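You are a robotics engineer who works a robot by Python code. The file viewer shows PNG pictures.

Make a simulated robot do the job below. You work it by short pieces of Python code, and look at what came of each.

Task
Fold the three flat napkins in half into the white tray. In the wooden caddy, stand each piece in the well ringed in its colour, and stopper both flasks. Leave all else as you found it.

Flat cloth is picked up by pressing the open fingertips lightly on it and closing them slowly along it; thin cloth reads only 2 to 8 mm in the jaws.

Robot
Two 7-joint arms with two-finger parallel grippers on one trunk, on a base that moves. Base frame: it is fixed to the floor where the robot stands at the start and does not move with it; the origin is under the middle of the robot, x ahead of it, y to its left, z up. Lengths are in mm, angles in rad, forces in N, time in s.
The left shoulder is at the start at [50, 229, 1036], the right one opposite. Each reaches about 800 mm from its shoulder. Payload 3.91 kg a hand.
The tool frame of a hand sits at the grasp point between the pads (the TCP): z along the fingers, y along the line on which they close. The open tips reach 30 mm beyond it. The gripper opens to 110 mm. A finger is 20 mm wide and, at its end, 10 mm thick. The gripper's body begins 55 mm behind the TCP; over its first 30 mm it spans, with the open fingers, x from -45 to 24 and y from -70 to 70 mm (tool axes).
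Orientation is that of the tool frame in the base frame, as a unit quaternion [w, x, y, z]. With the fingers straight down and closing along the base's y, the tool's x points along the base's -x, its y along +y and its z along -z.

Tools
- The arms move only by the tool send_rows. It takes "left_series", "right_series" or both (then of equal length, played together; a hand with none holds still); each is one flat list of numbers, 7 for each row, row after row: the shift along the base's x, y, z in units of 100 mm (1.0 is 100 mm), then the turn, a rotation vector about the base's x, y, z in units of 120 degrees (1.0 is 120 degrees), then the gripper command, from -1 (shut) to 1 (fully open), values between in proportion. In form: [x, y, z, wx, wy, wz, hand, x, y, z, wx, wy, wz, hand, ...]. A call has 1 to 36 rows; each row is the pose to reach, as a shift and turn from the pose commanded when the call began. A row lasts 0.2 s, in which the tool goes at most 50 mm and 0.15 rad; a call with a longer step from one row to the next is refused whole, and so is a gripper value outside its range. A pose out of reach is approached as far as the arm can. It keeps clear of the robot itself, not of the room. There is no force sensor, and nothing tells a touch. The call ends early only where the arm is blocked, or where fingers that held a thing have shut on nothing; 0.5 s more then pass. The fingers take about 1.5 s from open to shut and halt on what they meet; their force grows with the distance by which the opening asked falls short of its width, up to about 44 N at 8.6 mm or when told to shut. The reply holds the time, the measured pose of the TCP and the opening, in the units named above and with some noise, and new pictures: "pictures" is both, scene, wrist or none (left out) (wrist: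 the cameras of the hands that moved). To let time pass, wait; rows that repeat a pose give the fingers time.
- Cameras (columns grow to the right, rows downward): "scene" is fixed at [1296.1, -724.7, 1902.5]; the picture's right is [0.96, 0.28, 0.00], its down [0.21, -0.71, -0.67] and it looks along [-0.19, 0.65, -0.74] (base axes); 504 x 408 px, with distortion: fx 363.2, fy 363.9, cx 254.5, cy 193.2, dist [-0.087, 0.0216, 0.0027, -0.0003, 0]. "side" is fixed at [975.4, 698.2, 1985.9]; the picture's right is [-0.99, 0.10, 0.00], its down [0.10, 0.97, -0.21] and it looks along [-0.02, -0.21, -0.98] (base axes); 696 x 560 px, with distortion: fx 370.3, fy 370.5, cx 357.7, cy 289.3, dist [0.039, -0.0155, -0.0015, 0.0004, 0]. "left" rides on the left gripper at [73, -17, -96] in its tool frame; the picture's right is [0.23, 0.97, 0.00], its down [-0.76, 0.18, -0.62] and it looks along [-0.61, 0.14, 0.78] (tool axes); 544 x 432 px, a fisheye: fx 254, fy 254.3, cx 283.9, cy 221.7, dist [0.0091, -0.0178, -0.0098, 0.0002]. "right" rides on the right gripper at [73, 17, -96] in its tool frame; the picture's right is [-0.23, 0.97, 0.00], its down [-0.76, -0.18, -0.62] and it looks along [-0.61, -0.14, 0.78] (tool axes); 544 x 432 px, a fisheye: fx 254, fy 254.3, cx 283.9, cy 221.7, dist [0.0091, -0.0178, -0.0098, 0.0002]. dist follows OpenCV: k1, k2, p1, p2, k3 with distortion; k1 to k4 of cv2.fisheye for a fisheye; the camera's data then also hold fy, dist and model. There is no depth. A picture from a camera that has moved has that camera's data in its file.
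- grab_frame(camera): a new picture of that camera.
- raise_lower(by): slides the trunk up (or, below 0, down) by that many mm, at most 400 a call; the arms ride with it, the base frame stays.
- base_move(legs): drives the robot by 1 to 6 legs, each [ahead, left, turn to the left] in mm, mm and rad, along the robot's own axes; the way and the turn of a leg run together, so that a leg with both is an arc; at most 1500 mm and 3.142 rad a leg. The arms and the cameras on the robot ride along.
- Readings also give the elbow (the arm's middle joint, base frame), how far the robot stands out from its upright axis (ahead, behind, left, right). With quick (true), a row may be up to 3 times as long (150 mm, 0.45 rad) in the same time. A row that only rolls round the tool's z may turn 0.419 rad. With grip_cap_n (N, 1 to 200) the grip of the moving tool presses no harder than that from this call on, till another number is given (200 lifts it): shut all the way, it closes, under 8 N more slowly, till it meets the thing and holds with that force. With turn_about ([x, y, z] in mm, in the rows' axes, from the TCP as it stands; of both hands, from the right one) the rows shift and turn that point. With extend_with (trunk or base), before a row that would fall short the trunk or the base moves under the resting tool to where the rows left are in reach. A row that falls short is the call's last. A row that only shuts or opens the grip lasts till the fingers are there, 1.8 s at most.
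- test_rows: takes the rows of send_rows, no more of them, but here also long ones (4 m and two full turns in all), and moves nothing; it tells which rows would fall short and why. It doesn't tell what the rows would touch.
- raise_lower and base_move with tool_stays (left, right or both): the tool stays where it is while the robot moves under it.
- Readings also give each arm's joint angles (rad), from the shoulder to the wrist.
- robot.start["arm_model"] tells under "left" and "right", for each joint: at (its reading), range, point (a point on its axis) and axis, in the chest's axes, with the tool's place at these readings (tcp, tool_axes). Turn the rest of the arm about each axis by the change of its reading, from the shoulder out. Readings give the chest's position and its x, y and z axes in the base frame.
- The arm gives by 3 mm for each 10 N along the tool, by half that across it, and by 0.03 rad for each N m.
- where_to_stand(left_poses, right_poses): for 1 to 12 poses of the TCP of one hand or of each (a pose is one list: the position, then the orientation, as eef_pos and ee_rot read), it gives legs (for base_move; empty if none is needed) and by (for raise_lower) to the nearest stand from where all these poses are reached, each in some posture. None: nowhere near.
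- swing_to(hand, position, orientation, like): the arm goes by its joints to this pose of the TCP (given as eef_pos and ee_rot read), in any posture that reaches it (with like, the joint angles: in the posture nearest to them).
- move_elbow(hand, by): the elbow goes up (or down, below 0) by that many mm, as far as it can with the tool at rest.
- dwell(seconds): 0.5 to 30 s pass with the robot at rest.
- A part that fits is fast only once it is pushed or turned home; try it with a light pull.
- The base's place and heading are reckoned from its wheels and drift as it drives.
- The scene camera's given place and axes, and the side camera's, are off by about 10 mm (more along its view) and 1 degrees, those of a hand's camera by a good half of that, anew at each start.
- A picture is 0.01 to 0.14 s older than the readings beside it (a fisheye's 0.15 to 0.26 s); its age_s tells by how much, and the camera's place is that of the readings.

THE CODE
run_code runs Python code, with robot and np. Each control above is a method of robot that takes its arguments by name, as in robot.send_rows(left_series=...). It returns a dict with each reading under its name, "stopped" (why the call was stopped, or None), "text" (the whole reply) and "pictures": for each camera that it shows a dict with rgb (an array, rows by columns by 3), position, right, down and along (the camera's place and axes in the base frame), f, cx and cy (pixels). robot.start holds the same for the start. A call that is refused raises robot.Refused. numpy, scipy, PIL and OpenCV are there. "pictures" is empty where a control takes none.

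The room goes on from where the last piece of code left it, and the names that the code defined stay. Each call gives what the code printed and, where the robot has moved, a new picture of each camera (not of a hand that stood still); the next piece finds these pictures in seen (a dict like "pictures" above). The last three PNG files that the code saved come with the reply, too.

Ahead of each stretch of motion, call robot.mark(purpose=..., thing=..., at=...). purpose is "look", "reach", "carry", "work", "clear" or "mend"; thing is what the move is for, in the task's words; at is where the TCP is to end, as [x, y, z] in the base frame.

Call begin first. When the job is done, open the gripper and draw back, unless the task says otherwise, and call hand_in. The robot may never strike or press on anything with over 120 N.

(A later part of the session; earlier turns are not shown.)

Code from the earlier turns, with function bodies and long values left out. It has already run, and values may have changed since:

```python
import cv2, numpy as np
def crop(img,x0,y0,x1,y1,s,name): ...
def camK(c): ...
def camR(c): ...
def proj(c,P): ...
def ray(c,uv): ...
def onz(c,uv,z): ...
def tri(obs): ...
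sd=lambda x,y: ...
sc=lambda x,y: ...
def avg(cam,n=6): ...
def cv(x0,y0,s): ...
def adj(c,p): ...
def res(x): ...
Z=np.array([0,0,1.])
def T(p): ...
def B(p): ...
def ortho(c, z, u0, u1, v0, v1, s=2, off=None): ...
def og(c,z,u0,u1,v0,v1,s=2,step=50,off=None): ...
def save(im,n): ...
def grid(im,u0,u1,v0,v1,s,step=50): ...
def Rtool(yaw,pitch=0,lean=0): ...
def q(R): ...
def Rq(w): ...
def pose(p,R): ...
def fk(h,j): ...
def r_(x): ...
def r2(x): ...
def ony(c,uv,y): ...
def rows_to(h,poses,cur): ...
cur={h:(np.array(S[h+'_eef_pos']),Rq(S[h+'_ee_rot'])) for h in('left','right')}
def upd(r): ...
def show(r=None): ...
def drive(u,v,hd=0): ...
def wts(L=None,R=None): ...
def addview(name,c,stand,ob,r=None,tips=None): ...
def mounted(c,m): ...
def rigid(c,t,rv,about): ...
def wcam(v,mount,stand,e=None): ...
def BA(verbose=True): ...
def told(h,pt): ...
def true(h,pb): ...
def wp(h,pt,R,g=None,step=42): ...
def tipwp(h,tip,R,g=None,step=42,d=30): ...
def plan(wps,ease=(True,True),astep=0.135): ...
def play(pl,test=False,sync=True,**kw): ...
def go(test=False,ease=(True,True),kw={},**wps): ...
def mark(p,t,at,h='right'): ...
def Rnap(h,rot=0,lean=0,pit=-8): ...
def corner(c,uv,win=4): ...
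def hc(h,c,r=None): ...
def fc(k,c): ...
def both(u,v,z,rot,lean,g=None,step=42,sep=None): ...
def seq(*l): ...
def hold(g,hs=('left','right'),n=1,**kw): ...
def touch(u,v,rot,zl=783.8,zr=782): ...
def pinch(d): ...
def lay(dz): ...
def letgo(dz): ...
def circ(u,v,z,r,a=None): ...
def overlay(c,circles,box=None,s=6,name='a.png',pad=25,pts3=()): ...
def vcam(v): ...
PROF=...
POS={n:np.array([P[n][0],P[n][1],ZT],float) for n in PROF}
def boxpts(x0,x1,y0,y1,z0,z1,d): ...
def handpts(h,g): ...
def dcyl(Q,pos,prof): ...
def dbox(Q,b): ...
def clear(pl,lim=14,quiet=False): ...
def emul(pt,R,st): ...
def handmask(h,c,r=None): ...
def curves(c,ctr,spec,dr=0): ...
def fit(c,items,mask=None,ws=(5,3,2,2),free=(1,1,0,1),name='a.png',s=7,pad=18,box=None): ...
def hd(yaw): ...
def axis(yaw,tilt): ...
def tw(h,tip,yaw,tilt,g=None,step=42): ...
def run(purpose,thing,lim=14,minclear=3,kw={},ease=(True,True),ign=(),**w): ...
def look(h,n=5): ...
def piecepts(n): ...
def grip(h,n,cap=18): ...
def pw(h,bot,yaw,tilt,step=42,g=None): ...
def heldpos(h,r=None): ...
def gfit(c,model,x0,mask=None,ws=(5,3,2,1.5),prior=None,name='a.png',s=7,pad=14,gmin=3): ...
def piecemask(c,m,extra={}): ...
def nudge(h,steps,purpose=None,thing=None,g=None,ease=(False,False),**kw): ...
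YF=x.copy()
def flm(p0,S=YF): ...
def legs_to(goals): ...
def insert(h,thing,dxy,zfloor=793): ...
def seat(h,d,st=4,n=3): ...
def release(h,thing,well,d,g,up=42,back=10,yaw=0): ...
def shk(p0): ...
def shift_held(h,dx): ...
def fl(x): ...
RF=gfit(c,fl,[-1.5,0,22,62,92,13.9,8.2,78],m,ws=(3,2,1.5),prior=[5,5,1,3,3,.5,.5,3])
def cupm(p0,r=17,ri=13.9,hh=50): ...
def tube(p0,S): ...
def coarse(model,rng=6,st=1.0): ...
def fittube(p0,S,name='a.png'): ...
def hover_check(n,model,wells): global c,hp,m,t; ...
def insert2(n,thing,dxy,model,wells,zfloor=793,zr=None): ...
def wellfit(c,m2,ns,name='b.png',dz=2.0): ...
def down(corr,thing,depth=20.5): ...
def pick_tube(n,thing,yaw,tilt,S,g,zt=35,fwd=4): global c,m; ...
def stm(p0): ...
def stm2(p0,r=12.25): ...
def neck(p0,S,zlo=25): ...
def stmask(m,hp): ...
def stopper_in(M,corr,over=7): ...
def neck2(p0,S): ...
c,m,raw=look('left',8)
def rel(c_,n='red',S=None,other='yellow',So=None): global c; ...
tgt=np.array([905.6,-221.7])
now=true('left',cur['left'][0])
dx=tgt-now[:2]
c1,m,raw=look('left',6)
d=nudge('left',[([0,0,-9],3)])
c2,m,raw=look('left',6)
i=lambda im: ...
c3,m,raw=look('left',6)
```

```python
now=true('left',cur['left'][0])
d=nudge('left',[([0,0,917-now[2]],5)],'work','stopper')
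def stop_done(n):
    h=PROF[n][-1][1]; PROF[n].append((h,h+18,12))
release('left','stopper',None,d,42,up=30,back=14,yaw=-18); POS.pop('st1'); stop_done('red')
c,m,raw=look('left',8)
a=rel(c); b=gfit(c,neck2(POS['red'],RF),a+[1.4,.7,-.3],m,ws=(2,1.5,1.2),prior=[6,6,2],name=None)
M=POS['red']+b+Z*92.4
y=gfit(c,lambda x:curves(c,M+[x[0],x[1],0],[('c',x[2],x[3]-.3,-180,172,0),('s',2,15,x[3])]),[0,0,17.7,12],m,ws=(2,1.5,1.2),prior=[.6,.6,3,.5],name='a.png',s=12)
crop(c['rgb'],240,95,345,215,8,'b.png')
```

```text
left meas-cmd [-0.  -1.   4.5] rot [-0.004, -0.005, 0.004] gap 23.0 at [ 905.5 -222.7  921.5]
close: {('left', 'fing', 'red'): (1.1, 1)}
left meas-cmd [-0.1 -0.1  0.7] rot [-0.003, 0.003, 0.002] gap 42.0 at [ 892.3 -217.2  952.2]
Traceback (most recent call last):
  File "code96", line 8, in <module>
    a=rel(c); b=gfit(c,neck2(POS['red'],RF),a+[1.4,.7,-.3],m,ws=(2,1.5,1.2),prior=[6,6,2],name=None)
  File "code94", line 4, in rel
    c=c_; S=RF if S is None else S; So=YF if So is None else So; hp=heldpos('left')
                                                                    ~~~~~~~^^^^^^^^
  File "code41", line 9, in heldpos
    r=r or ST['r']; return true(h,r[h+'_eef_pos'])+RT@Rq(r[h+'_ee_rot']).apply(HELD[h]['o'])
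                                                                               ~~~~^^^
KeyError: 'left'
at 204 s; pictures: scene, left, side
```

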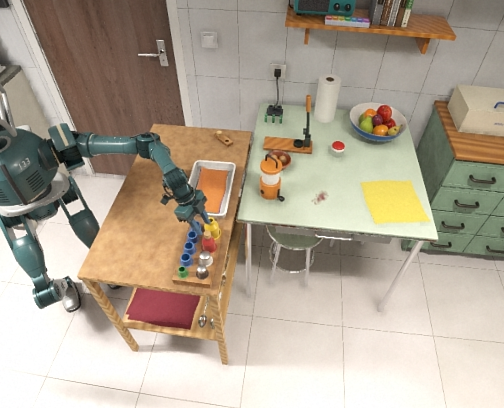

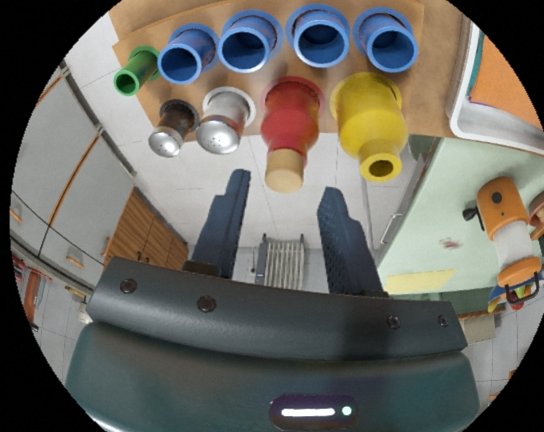

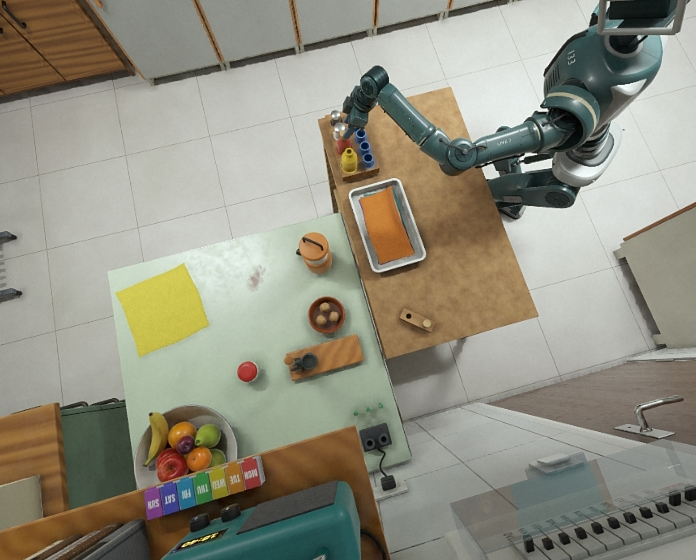

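```python
def rel(c_,other='yellow',So=None):
    global c
    c=c_; So=YF if So is None else So
    x0=coarse(neck(POS[other],So),5); return gfit(c,neck(POS[other],So),[*x0,0],None,ws=(2,1.5,1.5),prior=[6,6,6],name=None)
a=rel(c); b=gfit(c,neck2(POS['red'],RF),a+[1.4,.7,-.3],m,ws=(2,1.5,1.2),prior=[6,6,.7],name=None)
M=POS['red']+b+Z*92.4
y=gfit(c,lambda x:curves(c,M+[x[0],x[1],0],[('c',x[2],x[3]-.3,-180,172,0),('s',2,15,x[3])]),[0,0,17.7,12],m,ws=(2,1.5,1.2),prior=[.6,.6,3,.5],name='a.png',s=12)
crop(c['rgb'],240,95,345,215,8,'b.png')
tip=POS['st2']+Z*22+hd(40)*1.5
run('reach','stopper',left=[tw('left',[868,-160,930],-13,22,42),tw('left',[822,325,868],34,22,46),tw('left',tip-axis(40,22)*15+Z*22,40,22,46,28)]); show()
c,m,raw=look('left')
x0=coarse(lambda x:stm(POS['st2'])([x[0],x[1],12.1,17])); ys=gfit(c,stm(POS['st2']),[*x0,12.1,17],m,ws=(2,1.5,1.5),prior=[5,5,1,3],name='c.png',s=10,gmin=2)
```

```text
gfit [-3.08, 1.24, 5.11] n 145 / 146 med 0.11
gfit [-0.83, 1.5, 3.75] n 65 / 76 med 0.3
gfit [-0.08, -0.18, 18.83, 12.42] n 70 / 72 med 0.22
close: {}
19 rows: every row is in reach
left meas-cmd [-0.  -0.9  0.1] rot [-0.001, 0.0, -0.003] gap 45.1 at [808.8 425.1 867.8]
t 207.7 stopped None base [149.2, -82.3, -0.669] chest [151.3, -79.9, 1036.2]
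left T [803.1 432.8 867.8] gap 45.1 z [0.287, 0.239, -0.928] y [-0.64, 0.768, -0.001] j [1.588, 2.068, -1.539, 0.995, -1.777, 1.264, -2.658] elb [ 461.2  298.4 1034. ]
right T [ 165.7 -547.4  979.8] gap 48.5 z [0.002, -0.001, -1.0] y [0.804, 0.595, 0.001] j [2.1, 1.176, -1.696, 2.129, -1.204, 1.768, -2.068] elb [-127.2 -569.9 1103. ]
gfit [-1.31, 2.3, 11.99, 17.38] n 89 / 89 med 0.1
at 208 s; pictures: scene, left, side, a.png, b.png, c.png
```

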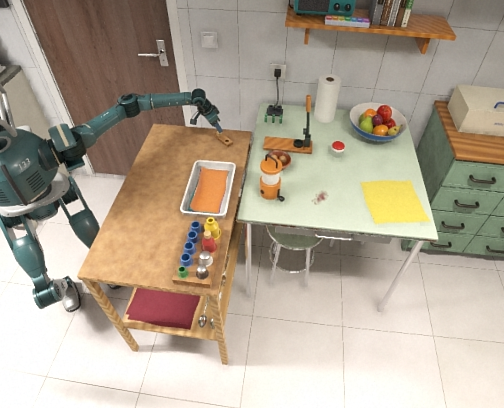

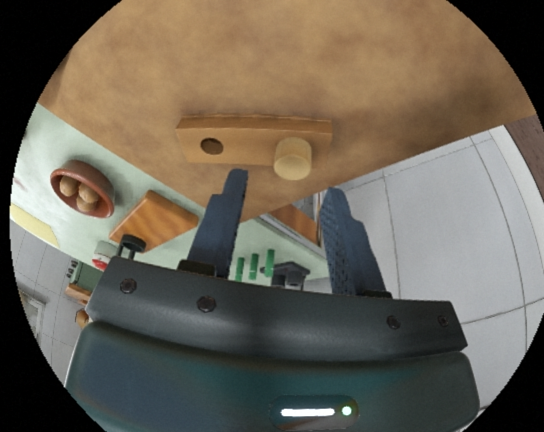

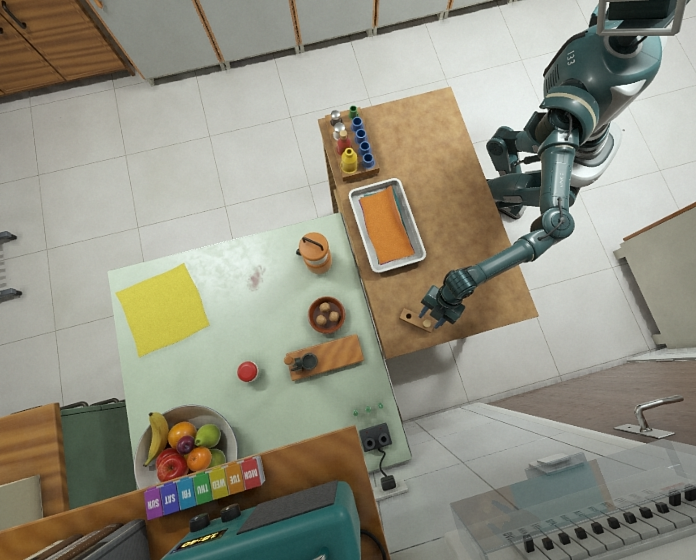

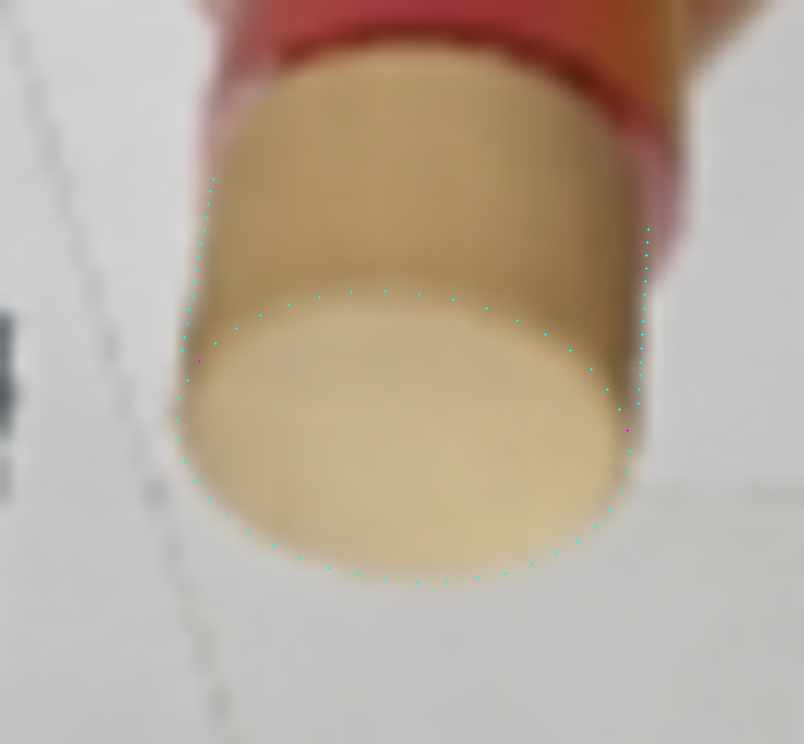

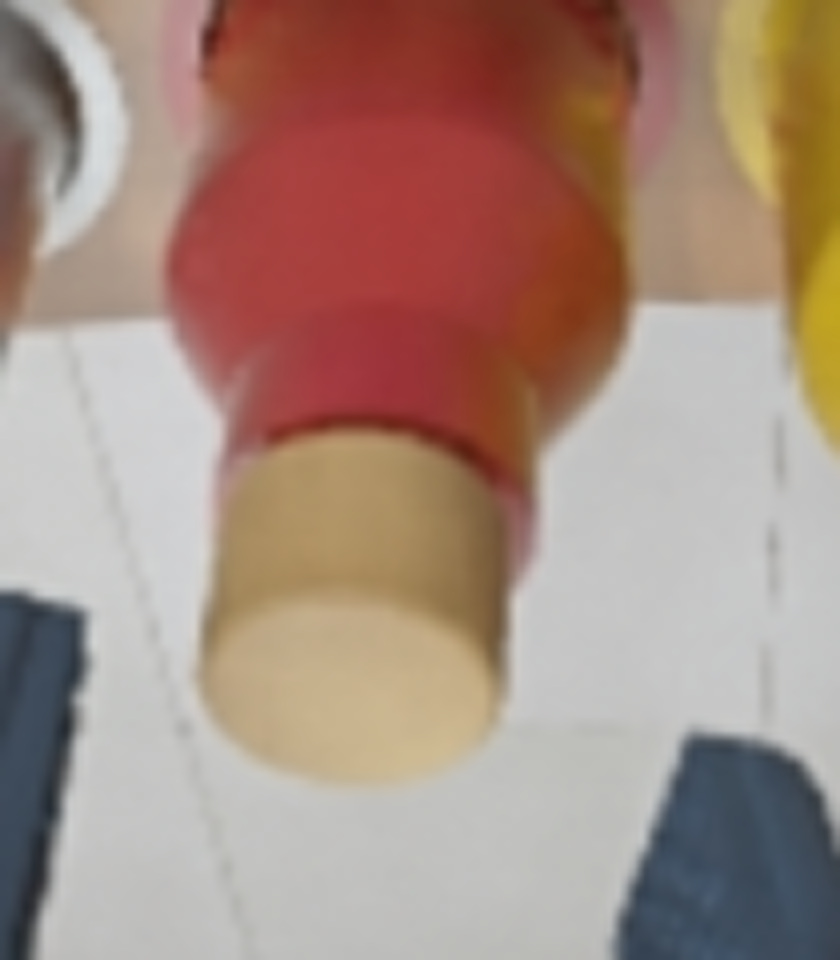

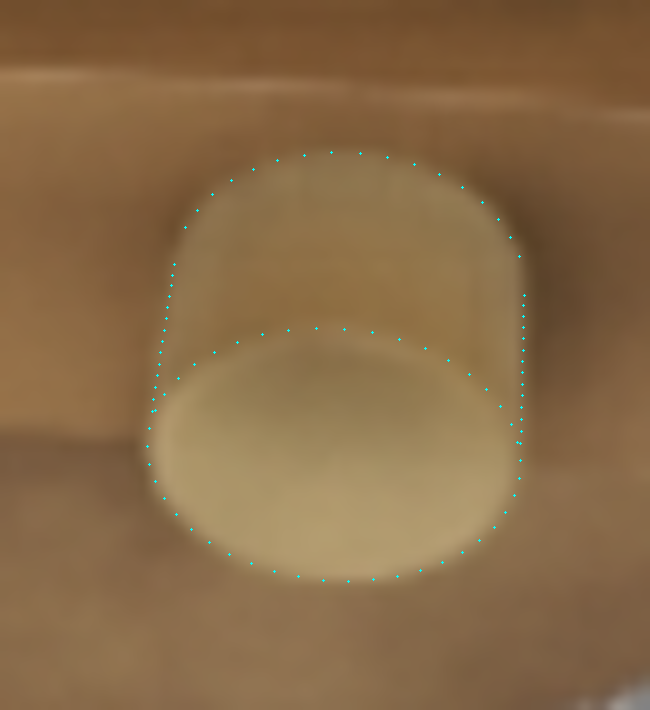

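```python
import inspect
print(ys, POS['st2'], POS['yellow'])
show()
```

```text
[-1.3  2.3 12.  17.4] [820.6 435.9 782. ] [ 913.9 -162.5  793.2]
t 207.7 stopped None base [149.2, -82.3, -0.669] chest [151.3, -79.9, 1036.2]
left T [803.1 432.8 867.8] gap 45.1 z [0.287, 0.239, -0.928] y [-0.64, 0.768, -0.001] j [1.588, 2.068, -1.539, 0.995, -1.777, 1.264, -2.658] elb [ 461.2  298.4 1034. ]
right T [ 165.7 -547.4  979.8] gap 48.5 z [0.002, -0.001, -1.0] y [0.804, 0.595, 0.001] j [2.1, 1.176, -1.696, 2.129, -1.204, 1.768, -2.068] elb [-127.2 -569.9 1103. ]
at 208 s; pictures: none, as the robot has not moved
```

```python
c,m,raw=look('left')
from PIL import Image
Image.fromarray(np.clip(raw,0,255).astype(np.uint8) if not isinstance(raw,dict) else np.clip(raw['rgb'],0,255).astype(np.uint8)).resize((1088,864)).save('a.png')
print(PROF['st2'])
```

```text
[(0, 16.5, 8), (16.5, 34, 12.3)]
at 208 s; pictures: a.png
```

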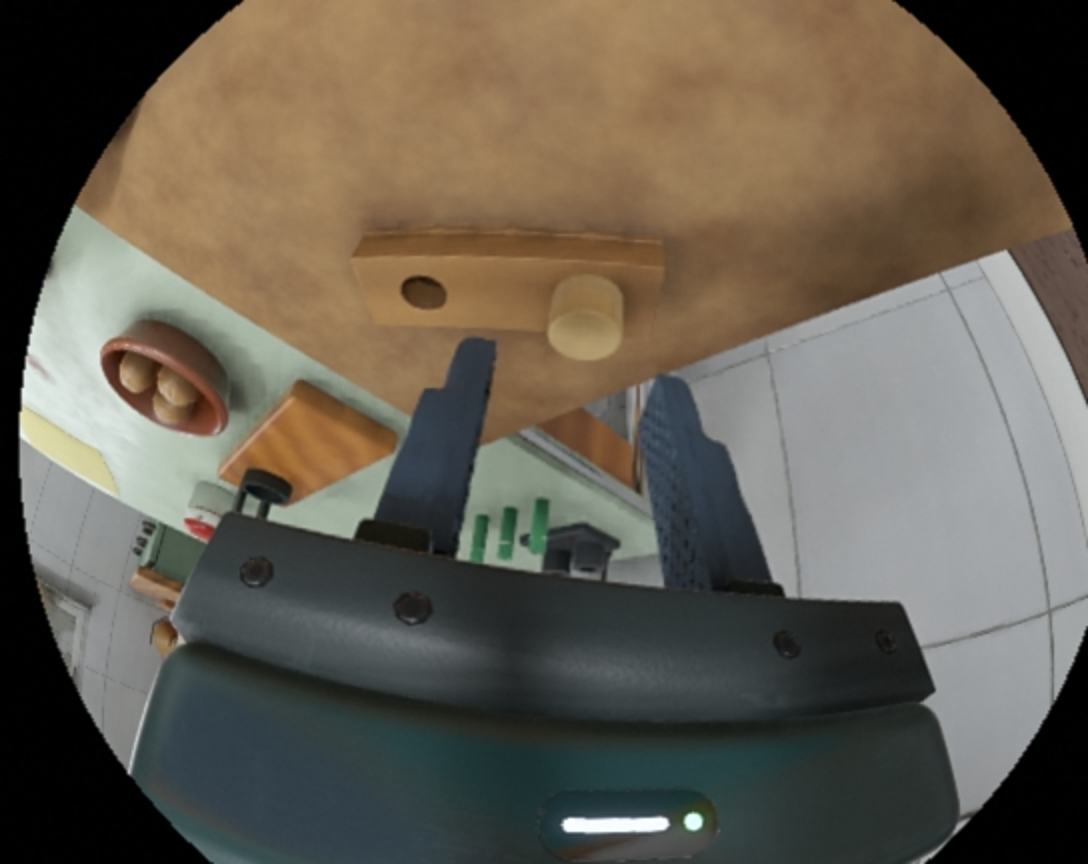

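```python
POS['st2'][:2]+=np.array(ys[:2])
run('reach','stopper',left=[tw('left',POS['st2']+Z*22+hd(40)*2,40,22,40,step=14)]); grip('left','st2',200)
show()
c,m,raw=look('left'); hp=heldpos('left'); x0=coarse(stm2(hp),5); x=gfit(c,stm2(hp),[*x0,0],m,ws=(2,1.5,1.5),prior=[3,3,3],name='a.png',s=10,gmin=2); print(x0,x,hp)
```

```text
close: {('left', 'fing', 'st2'): (7.7, 4)}
4 rows: every row is in reach
left meas-cmd [ 0.3 -0.7  0.3] rot [0.001, 0.001, -0.003] gap 39.1 at [812.6 431.6 832.1]
left meas-cmd [ 0.3 -0.7  0.3] rot [-0.002, 0.0, -0.002] gap 23.0 at [812.6 431.6 832.1]
held st2 bottom in tool [10.  0. 50.]
t 209.8 stopped None base [149.2, -82.3, -0.669] chest [151.2, -79.9, 1036.2]
left T [806.7 439.3 832.1] gap 23.0 z [0.287, 0.239, -0.928] y [-0.642, 0.767, -0.001] j [1.639, 2.044, -1.679, 0.937, -1.737, 1.168, -2.676] elb [ 469.   295.1 1026.1]
right T [ 165.7 -547.3  979.7] gap 48.5 z [0.002, -0.001, -1.0] y [0.804, 0.595, 0.001] j [2.1, 1.176, -1.696, 2.129, -1.204, 1.768, -2.068] elb [-127.2 -569.9 1103. ]
gfit [-1.05, -0.74, -0.45] n 34 / 89 med 0.1
[np.float64(-1.0), np.float64(-1.0)] [-1.1 -0.7 -0.5] [819.8 437.6 782. ]
at 210 s; pictures: scene, left, side, a.png
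```

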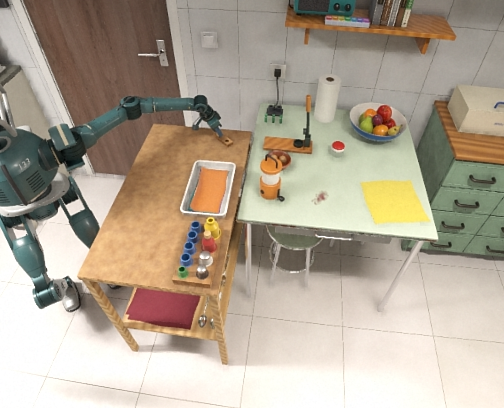

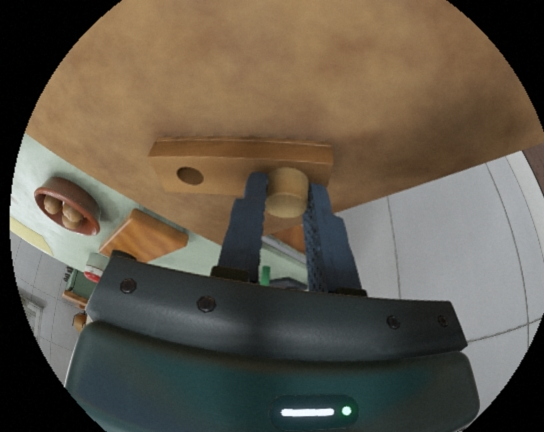

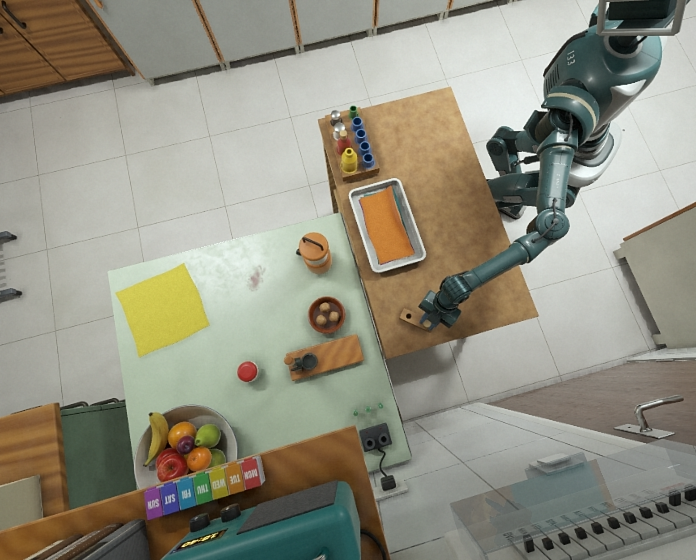

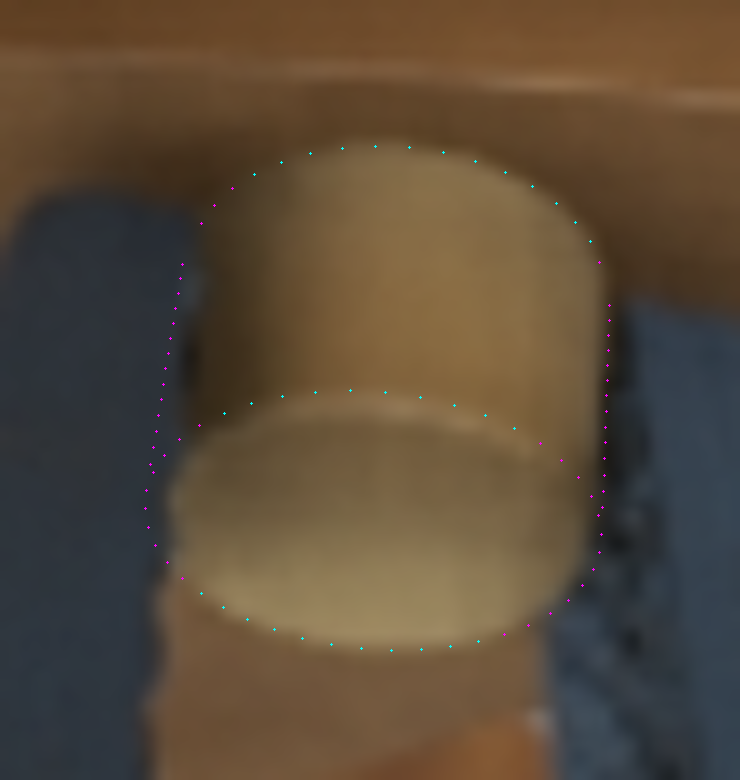

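```python
shift_held('left',x); POS['st2']=heldpos('left').copy()
MY=POS['yellow']+Z*99.8
run('carry','stopper',left=[pw('left',POS['st2']+[0,0,24],40,22,9),pw('left',POS['st2']+[0,-6,45],40,22,20),pw('left',[850,290,865],29,22,38),pw('left',[885,-90,918],-6,22),pw('left',MY+Z*26,-12,22,30),pw('left',MY+Z*7,-12,22,9)],ign=[('held','table')])
c,m,raw=look('left'); hp=heldpos('left'); m2=stmask(m,hp)
xr=gfit(c,neck(POS['yellow'],YF),[*coarse(neck(POS['yellow'],YF),6),0],m2,ws=(2,1.5,1.5),prior=[4,4,3],name='a.png',s=8); xh=gfit(c,stm2(hp),[0,0,0],None,ws=(2,1.5,1.5),prior=[3,3,1],name='b.png',s=10,gmin=2)
print(hp,MY,xr,xh,(MY+xr-hp-xh))
```

```text
close: {('left', 'held', 'table'): (0.8, 1), ('left', 'held', 'yellow'): (6.8, 23)}
23 rows: every row is in reach
left meas-cmd [ 0.1 -0.6  0.1] rot [-0.004, -0.004, -0.003] gap 23.0 at [ 906.  -161.5  950.6]
gfit [-0.61, 0.52, -1.5] n 128 / 146 med 0.1
gfit [0.81, -0.24, -0.5] n 65 / 89 med 0.4
[ 914.2 -163.3  900.1] [ 913.9 -162.5  893. ] [-0.6  0.5 -1.5] [ 0.8 -0.2 -0.5] [-1.7  1.5 -8.1]
at 215 s; pictures: scene, left, side, a.png, b.png
```

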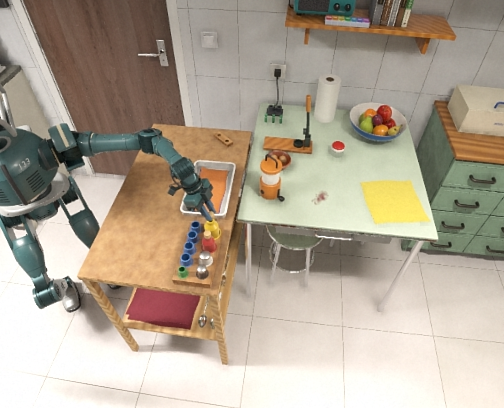

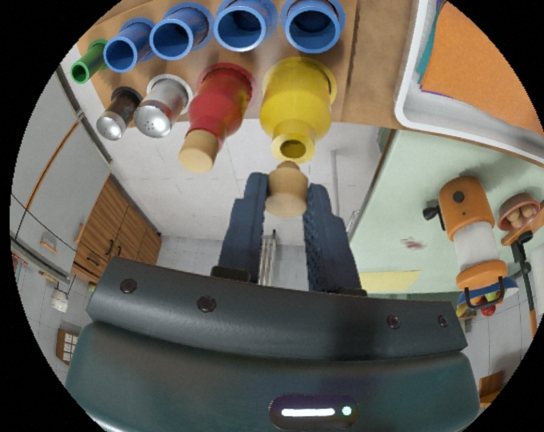

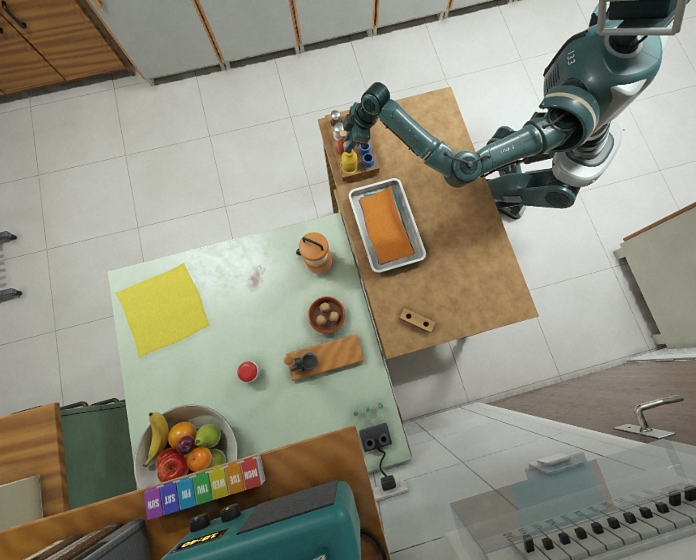

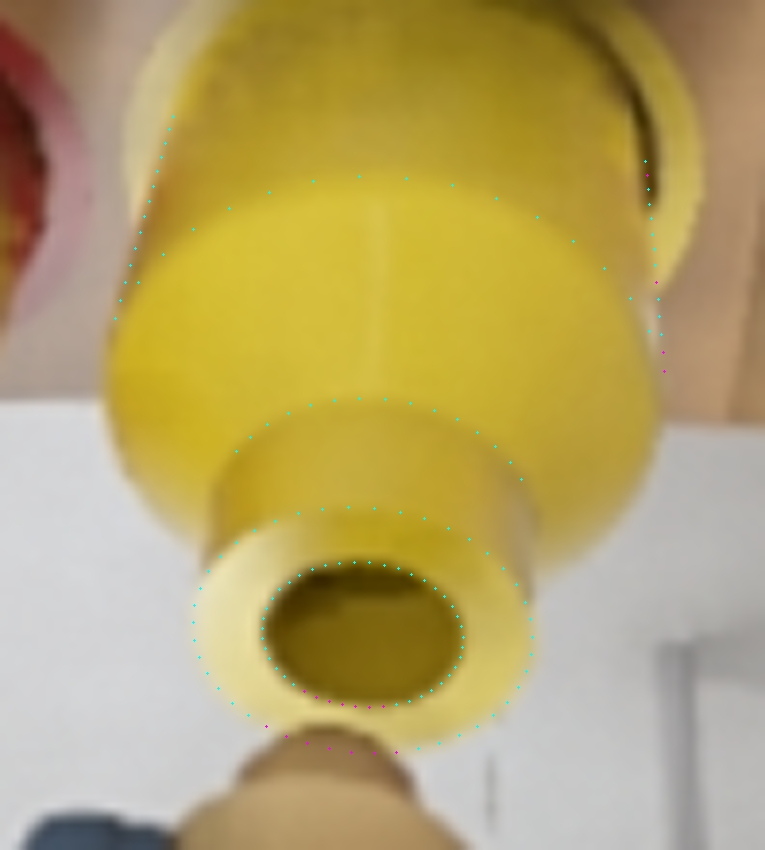

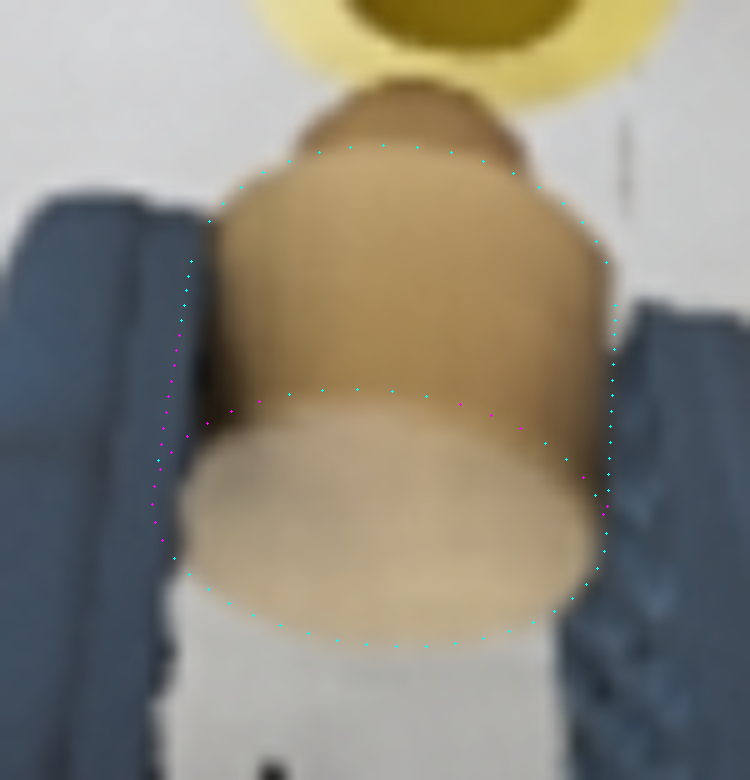

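```python
corr=(MY+xr-hp-xh)[:2]-0.8*hd(-12)[:2]
shift_held('left',xh); d=stopper_in(MY+xr,corr,over=7)
c,m,raw=look('left'); hp=heldpos('left'); print(hp,d)
crop(raw if not isinstance(raw,dict) else raw['rgb'],220,70,360,240,6,'a.png')
```

```text
left meas-cmd [-0.6 -0.6  0.1] rot [-0.004, -0.004, -0.003] gap 23.0 at [ 902.8 -159.8  933. ]
origin above home 6.994369947611403
left meas-cmd [-1.2 -0.7 10.7] rot [-0.001, -0.011, -0.0] gap 23.0 at [ 902.2 -159.9  929.6]
origin above home 3.6527709181121963 give [-1.2 -0.7 10.7]
[ 911.6 -161.8  878.7] [-1.2 -0.7 10.7]
at 217 s; pictures: scene, left, side, a.png
```

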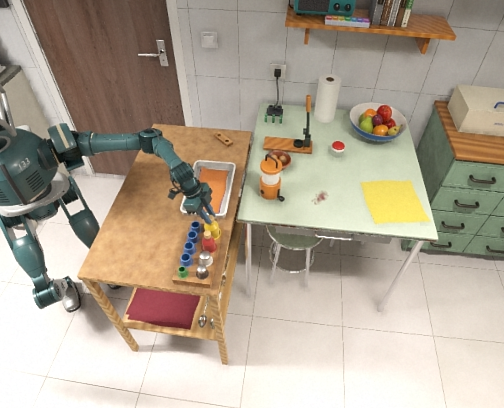

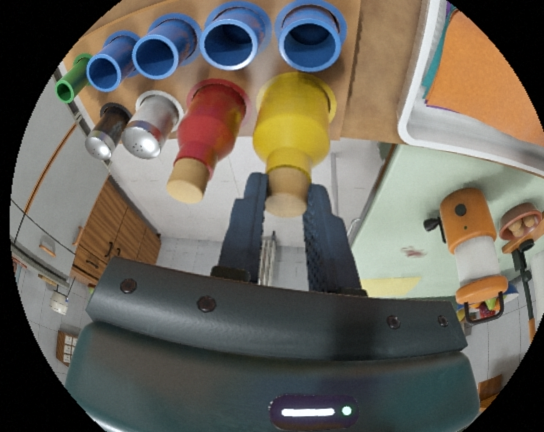

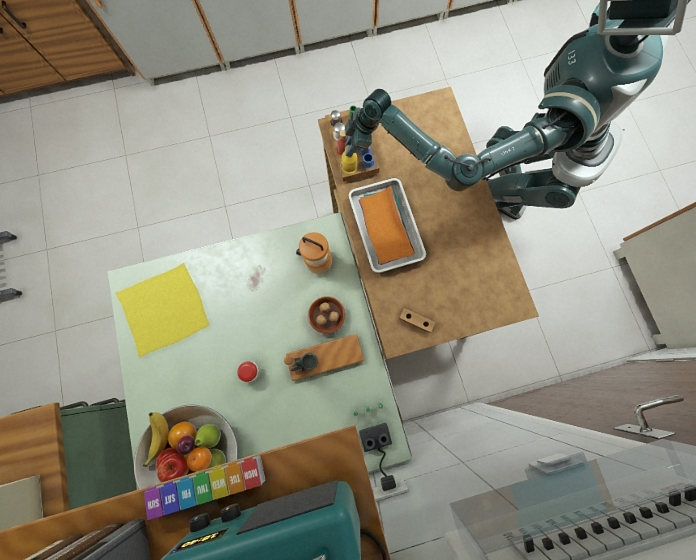

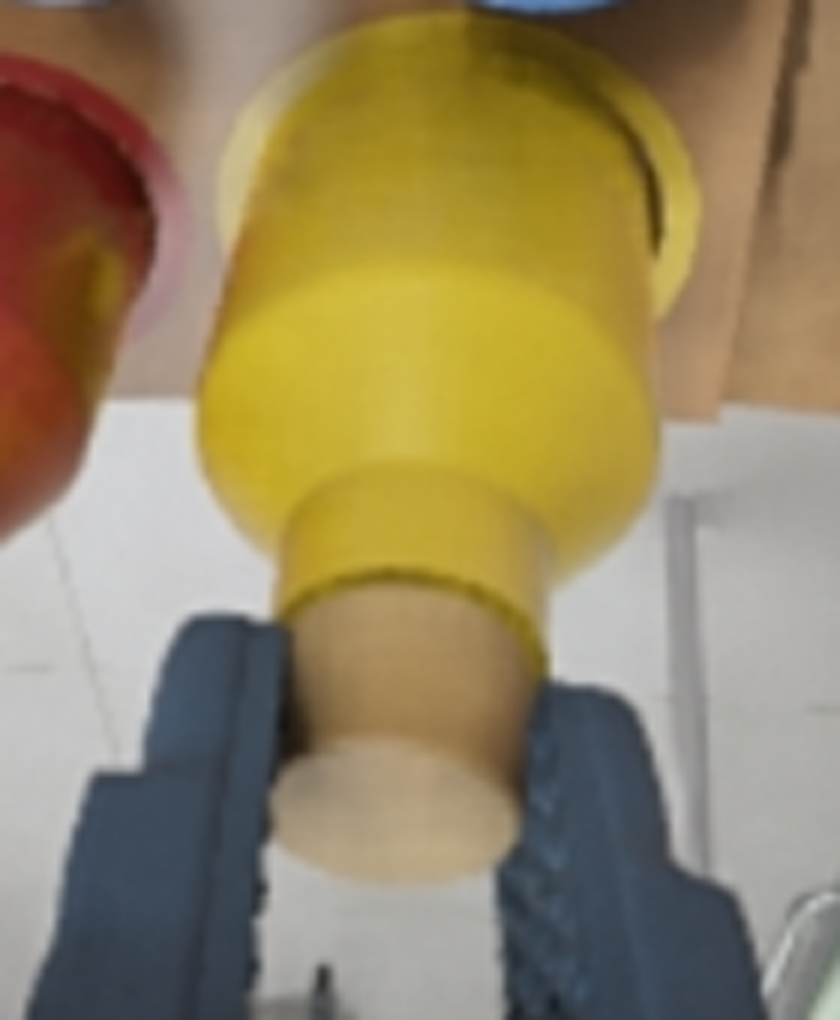

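```python
print(YF,RF)
m2=stmask(m,hp)
xr2=gfit(c,neck2(POS['yellow'],YF),[*coarse(neck2(POS['yellow'],YF),5),0],m2,ws=(2,1.5,1.5),prior=[4,4,4],name='a.png',s=8); xh2=gfit(c,stm2(hp),[0,0,0],None,ws=(2,1.5,1.5),prior=[3,3,2],name='b.png',s=10,gmin=2)
print('mouth',MY+xr2,'head bottom',hp+xh2+Z*17.2)
```

```text
[ 4.3  2.  26.1 69.4 99.8 13.9  8.2 85.5] [-1.6 -0.1 22.2 61.5 92.4 14.   8.1 78.5]
gfit [0.22, 0.05, -0.26] n 59 / 76 med 0.16
gfit [1.52, -0.1, -0.96] n 77 / 89 med 0.61
mouth [ 914.1 -162.5  892.7] head bottom [ 913.1 -161.9  894.9]
at 217 s; pictures: a.png, b.png
```

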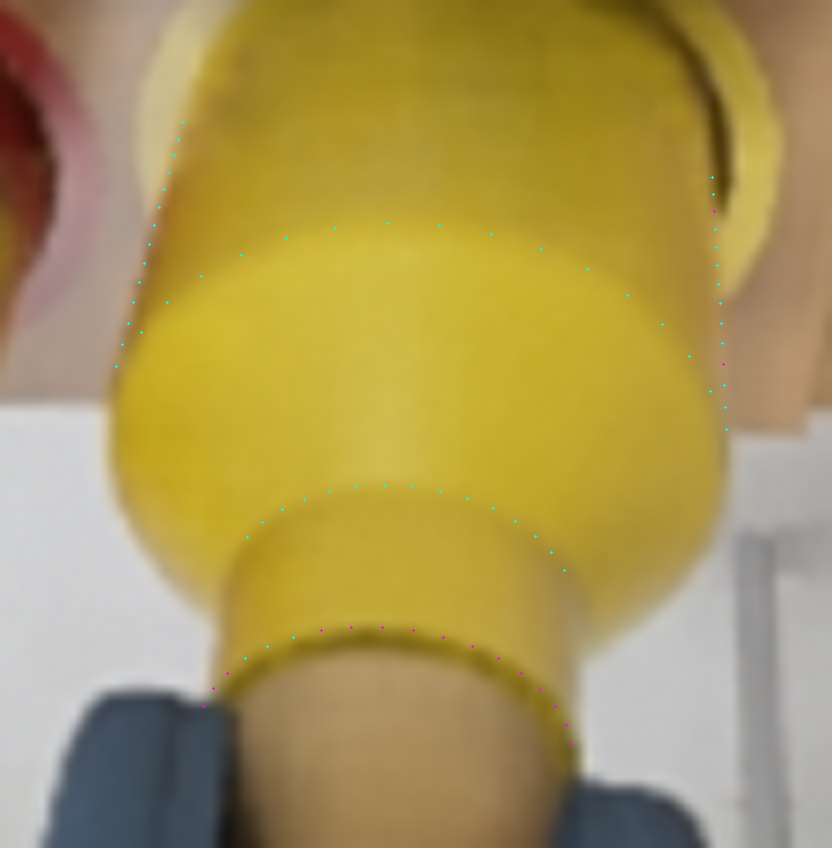

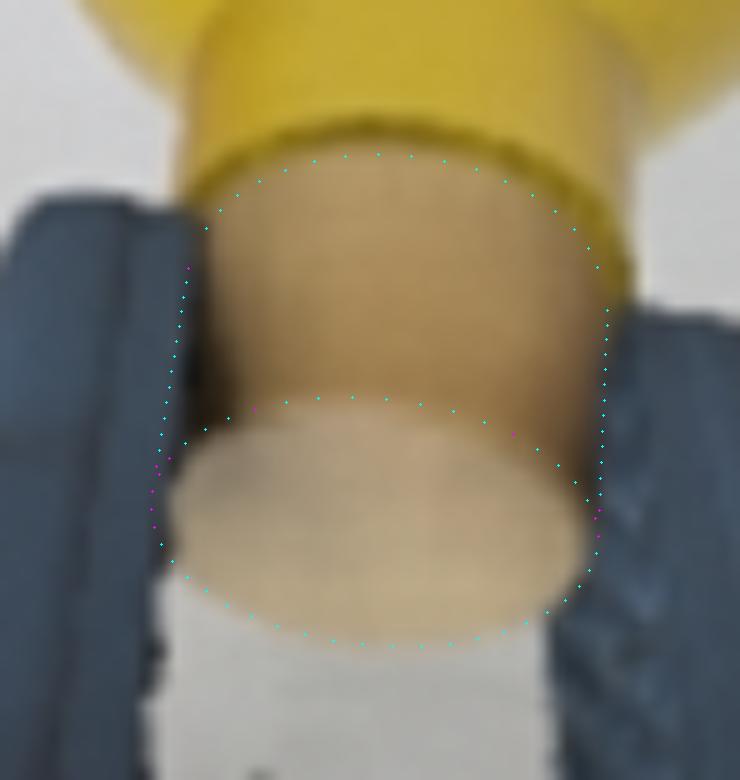

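```python
img_press=(raw if not isinstance(raw,dict) else raw['rgb']).copy(); hp_press=hp.copy(); xr_press=xr2.copy()
d2=nudge('left',[([0,0,d[2]+4],5)],'work','stopper')
c,m,raw=look('left'); hp=heldpos('left'); print(hp,hp-hp_press,d2)
m2=stmask(m,hp)
xr3=gfit(c,neck2(POS['yellow'],YF),[*coarse(neck2(POS['yellow'],YF),5),0],m2,ws=(2,1.5,1.5),prior=[4,4,6],name='b.png',s=8)
crop(raw if not isinstance(raw,dict) else raw['rgb'],220,70,360,240,6,'a.png')
```

```text
left meas-cmd [-0.5 -0.7  0.4] rot [0.004, 0.003, -0.002] gap 23.0 at [ 902.9 -159.9  934. ]
[ 911.6 -161.6  882.9] [-0.   0.2  4.3] [-0.5 -0.7  0.4]
gfit [-0.32, 0.17, 3.65] n 61 / 76 med 0.26
at 218 s; pictures: scene, left, side, b.png, a.png
```

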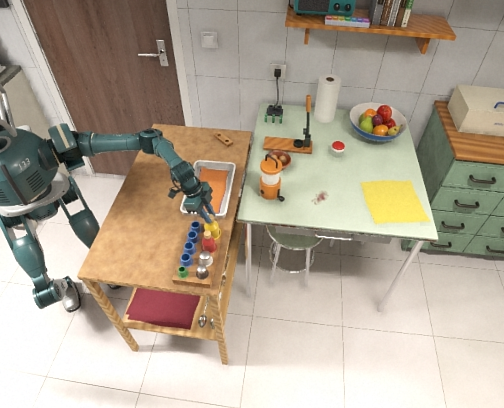

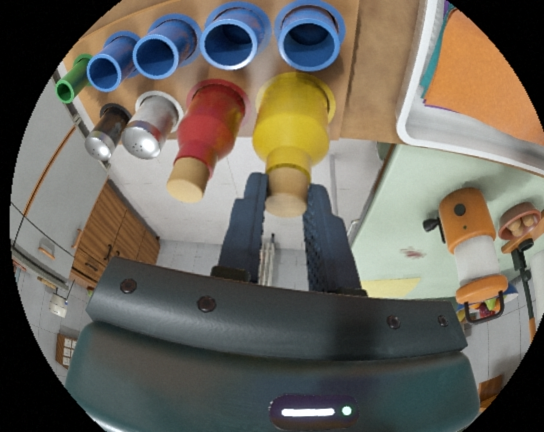

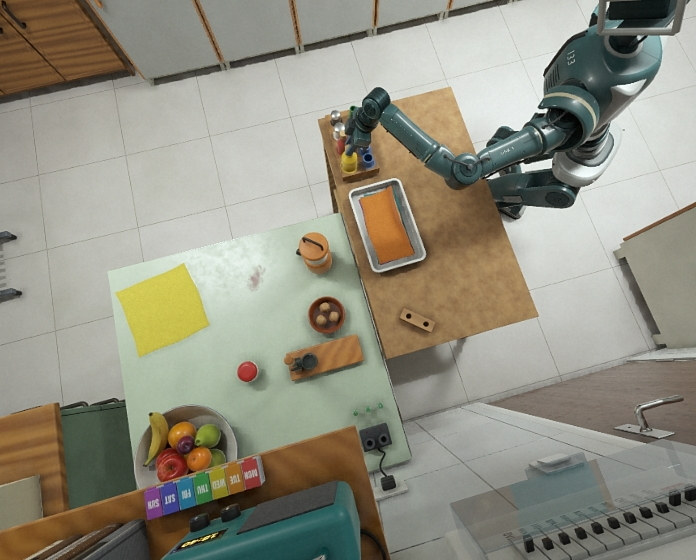

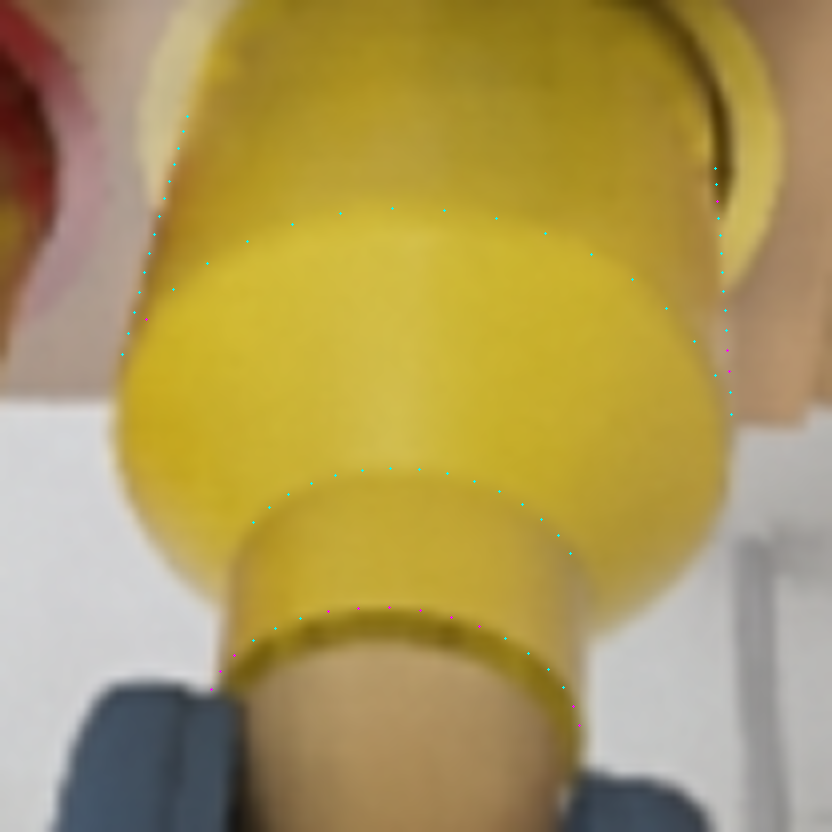

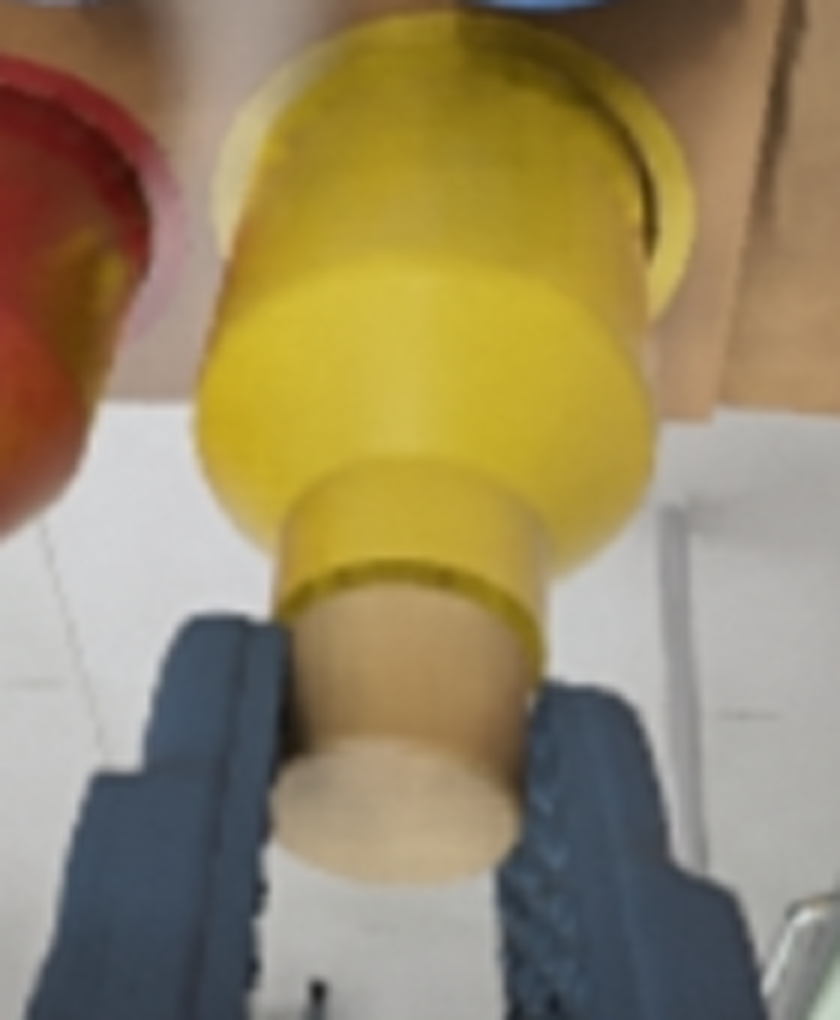

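```python
d2=nudge('left',[([0,0,3.5],3.5)],'work','stopper')
c,m,raw=look('left'); hp=heldpos('left'); print(hp,hp-hp_press,d2)
m2=stmask(m,hp)
xr3=gfit(c,neck2(POS['yellow'],YF),[-.3,.2,3.6],m2,ws=(3,2,1.5,1.5),prior=[4,4,8],name='b.png',s=8)
crop(raw if not isinstance(raw,dict) else raw['rgb'],220,70,360,240,6,'a.png')
```

```text
left meas-cmd [-0.4 -0.5 -0.1] rot [0.004, 0.003, -0.002] gap 23.0 at [ 903.  -159.7  937. ]
[ 911.7 -161.4  885.9] [0.1 0.4 7.3] [-0.4 -0.5 -0.1]
gfit [-0.6, 0.54, 3.37] n 66 / 76 med 0.12
at 218 s; pictures: scene, left, side, b.png, a.png
```

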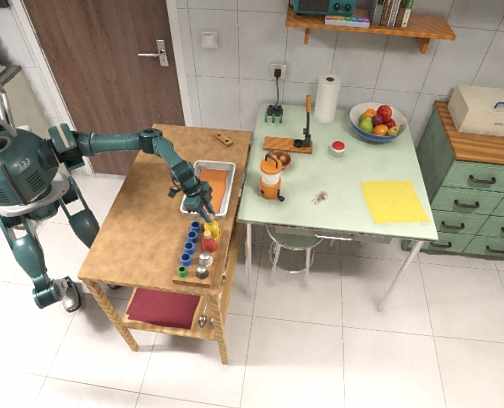

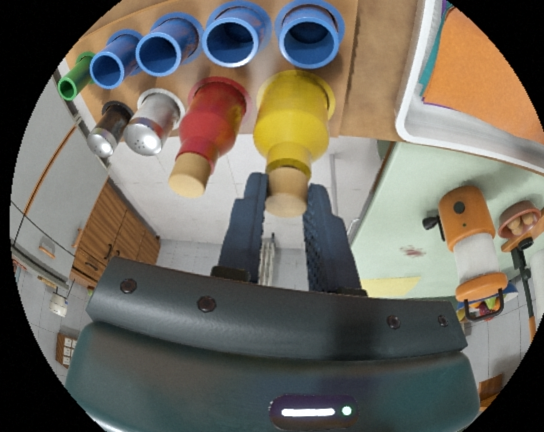

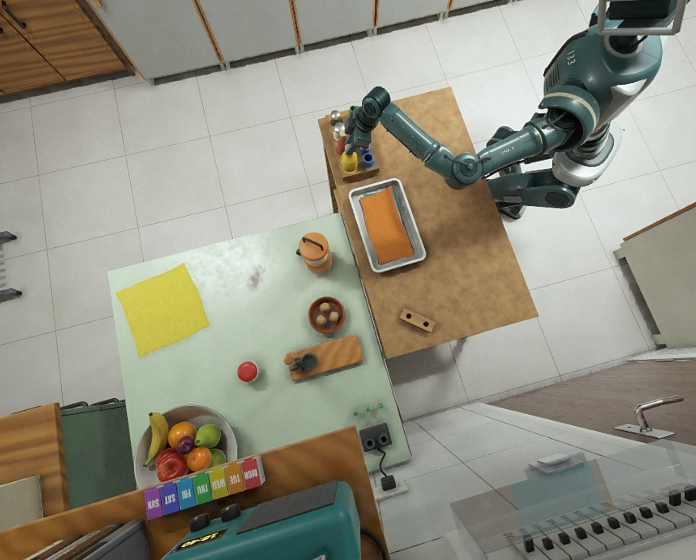

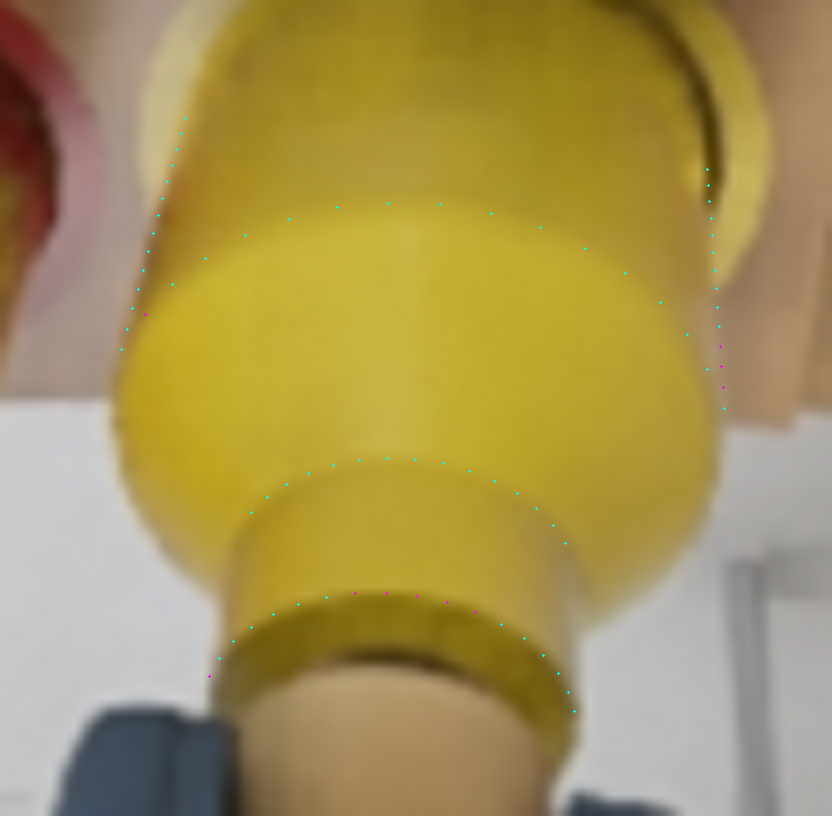

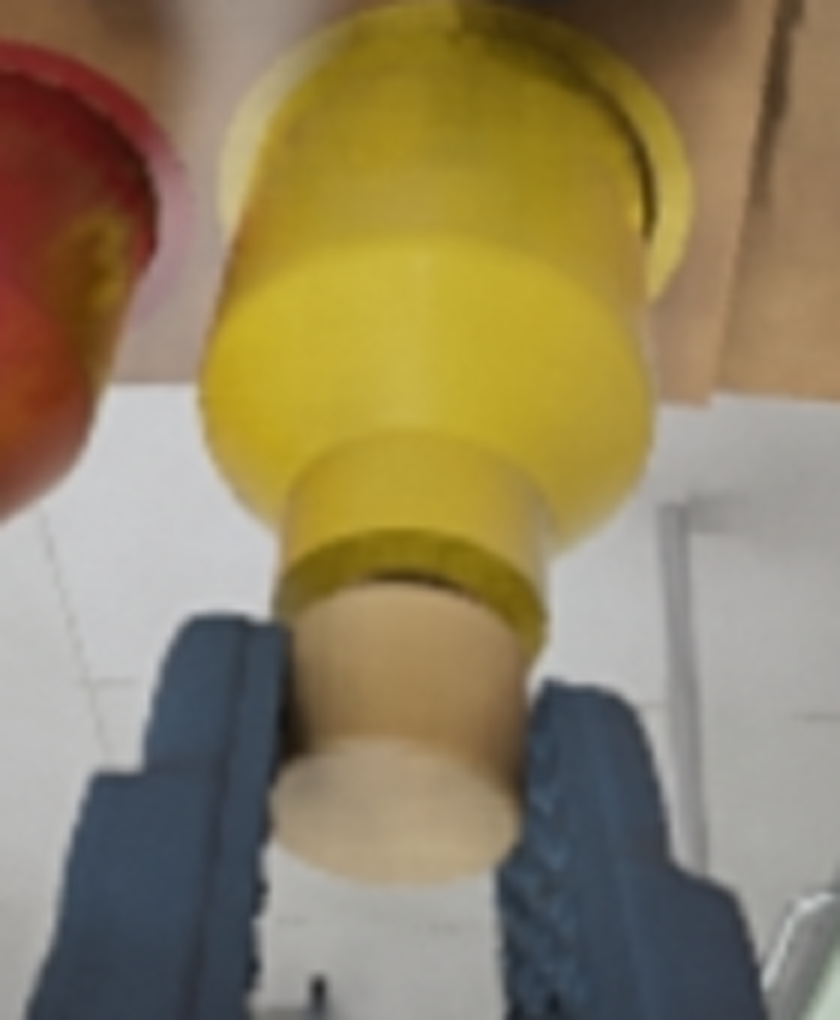

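```python
d=nudge('left',[([0,0,-7.3-7],3.6)],'work','stopper')
c,m,raw=look('left'); hp=heldpos('left'); print(hp,hp-hp_press,d)
crop(raw if not isinstance(raw,dict) else raw['rgb'],220,70,360,240,6,'a.png')
```

```text
left meas-cmd [-0.6 -0.8  6.9] rot [-0.002, -0.006, -0.003] gap 23.0 at [ 902.8 -160.   929.7]
[ 911.9 -162.   878.7] [ 0.4 -0.2  0.1] [-0.6 -0.8  6.9]
at 220 s; pictures: scene, left, side, a.png
```

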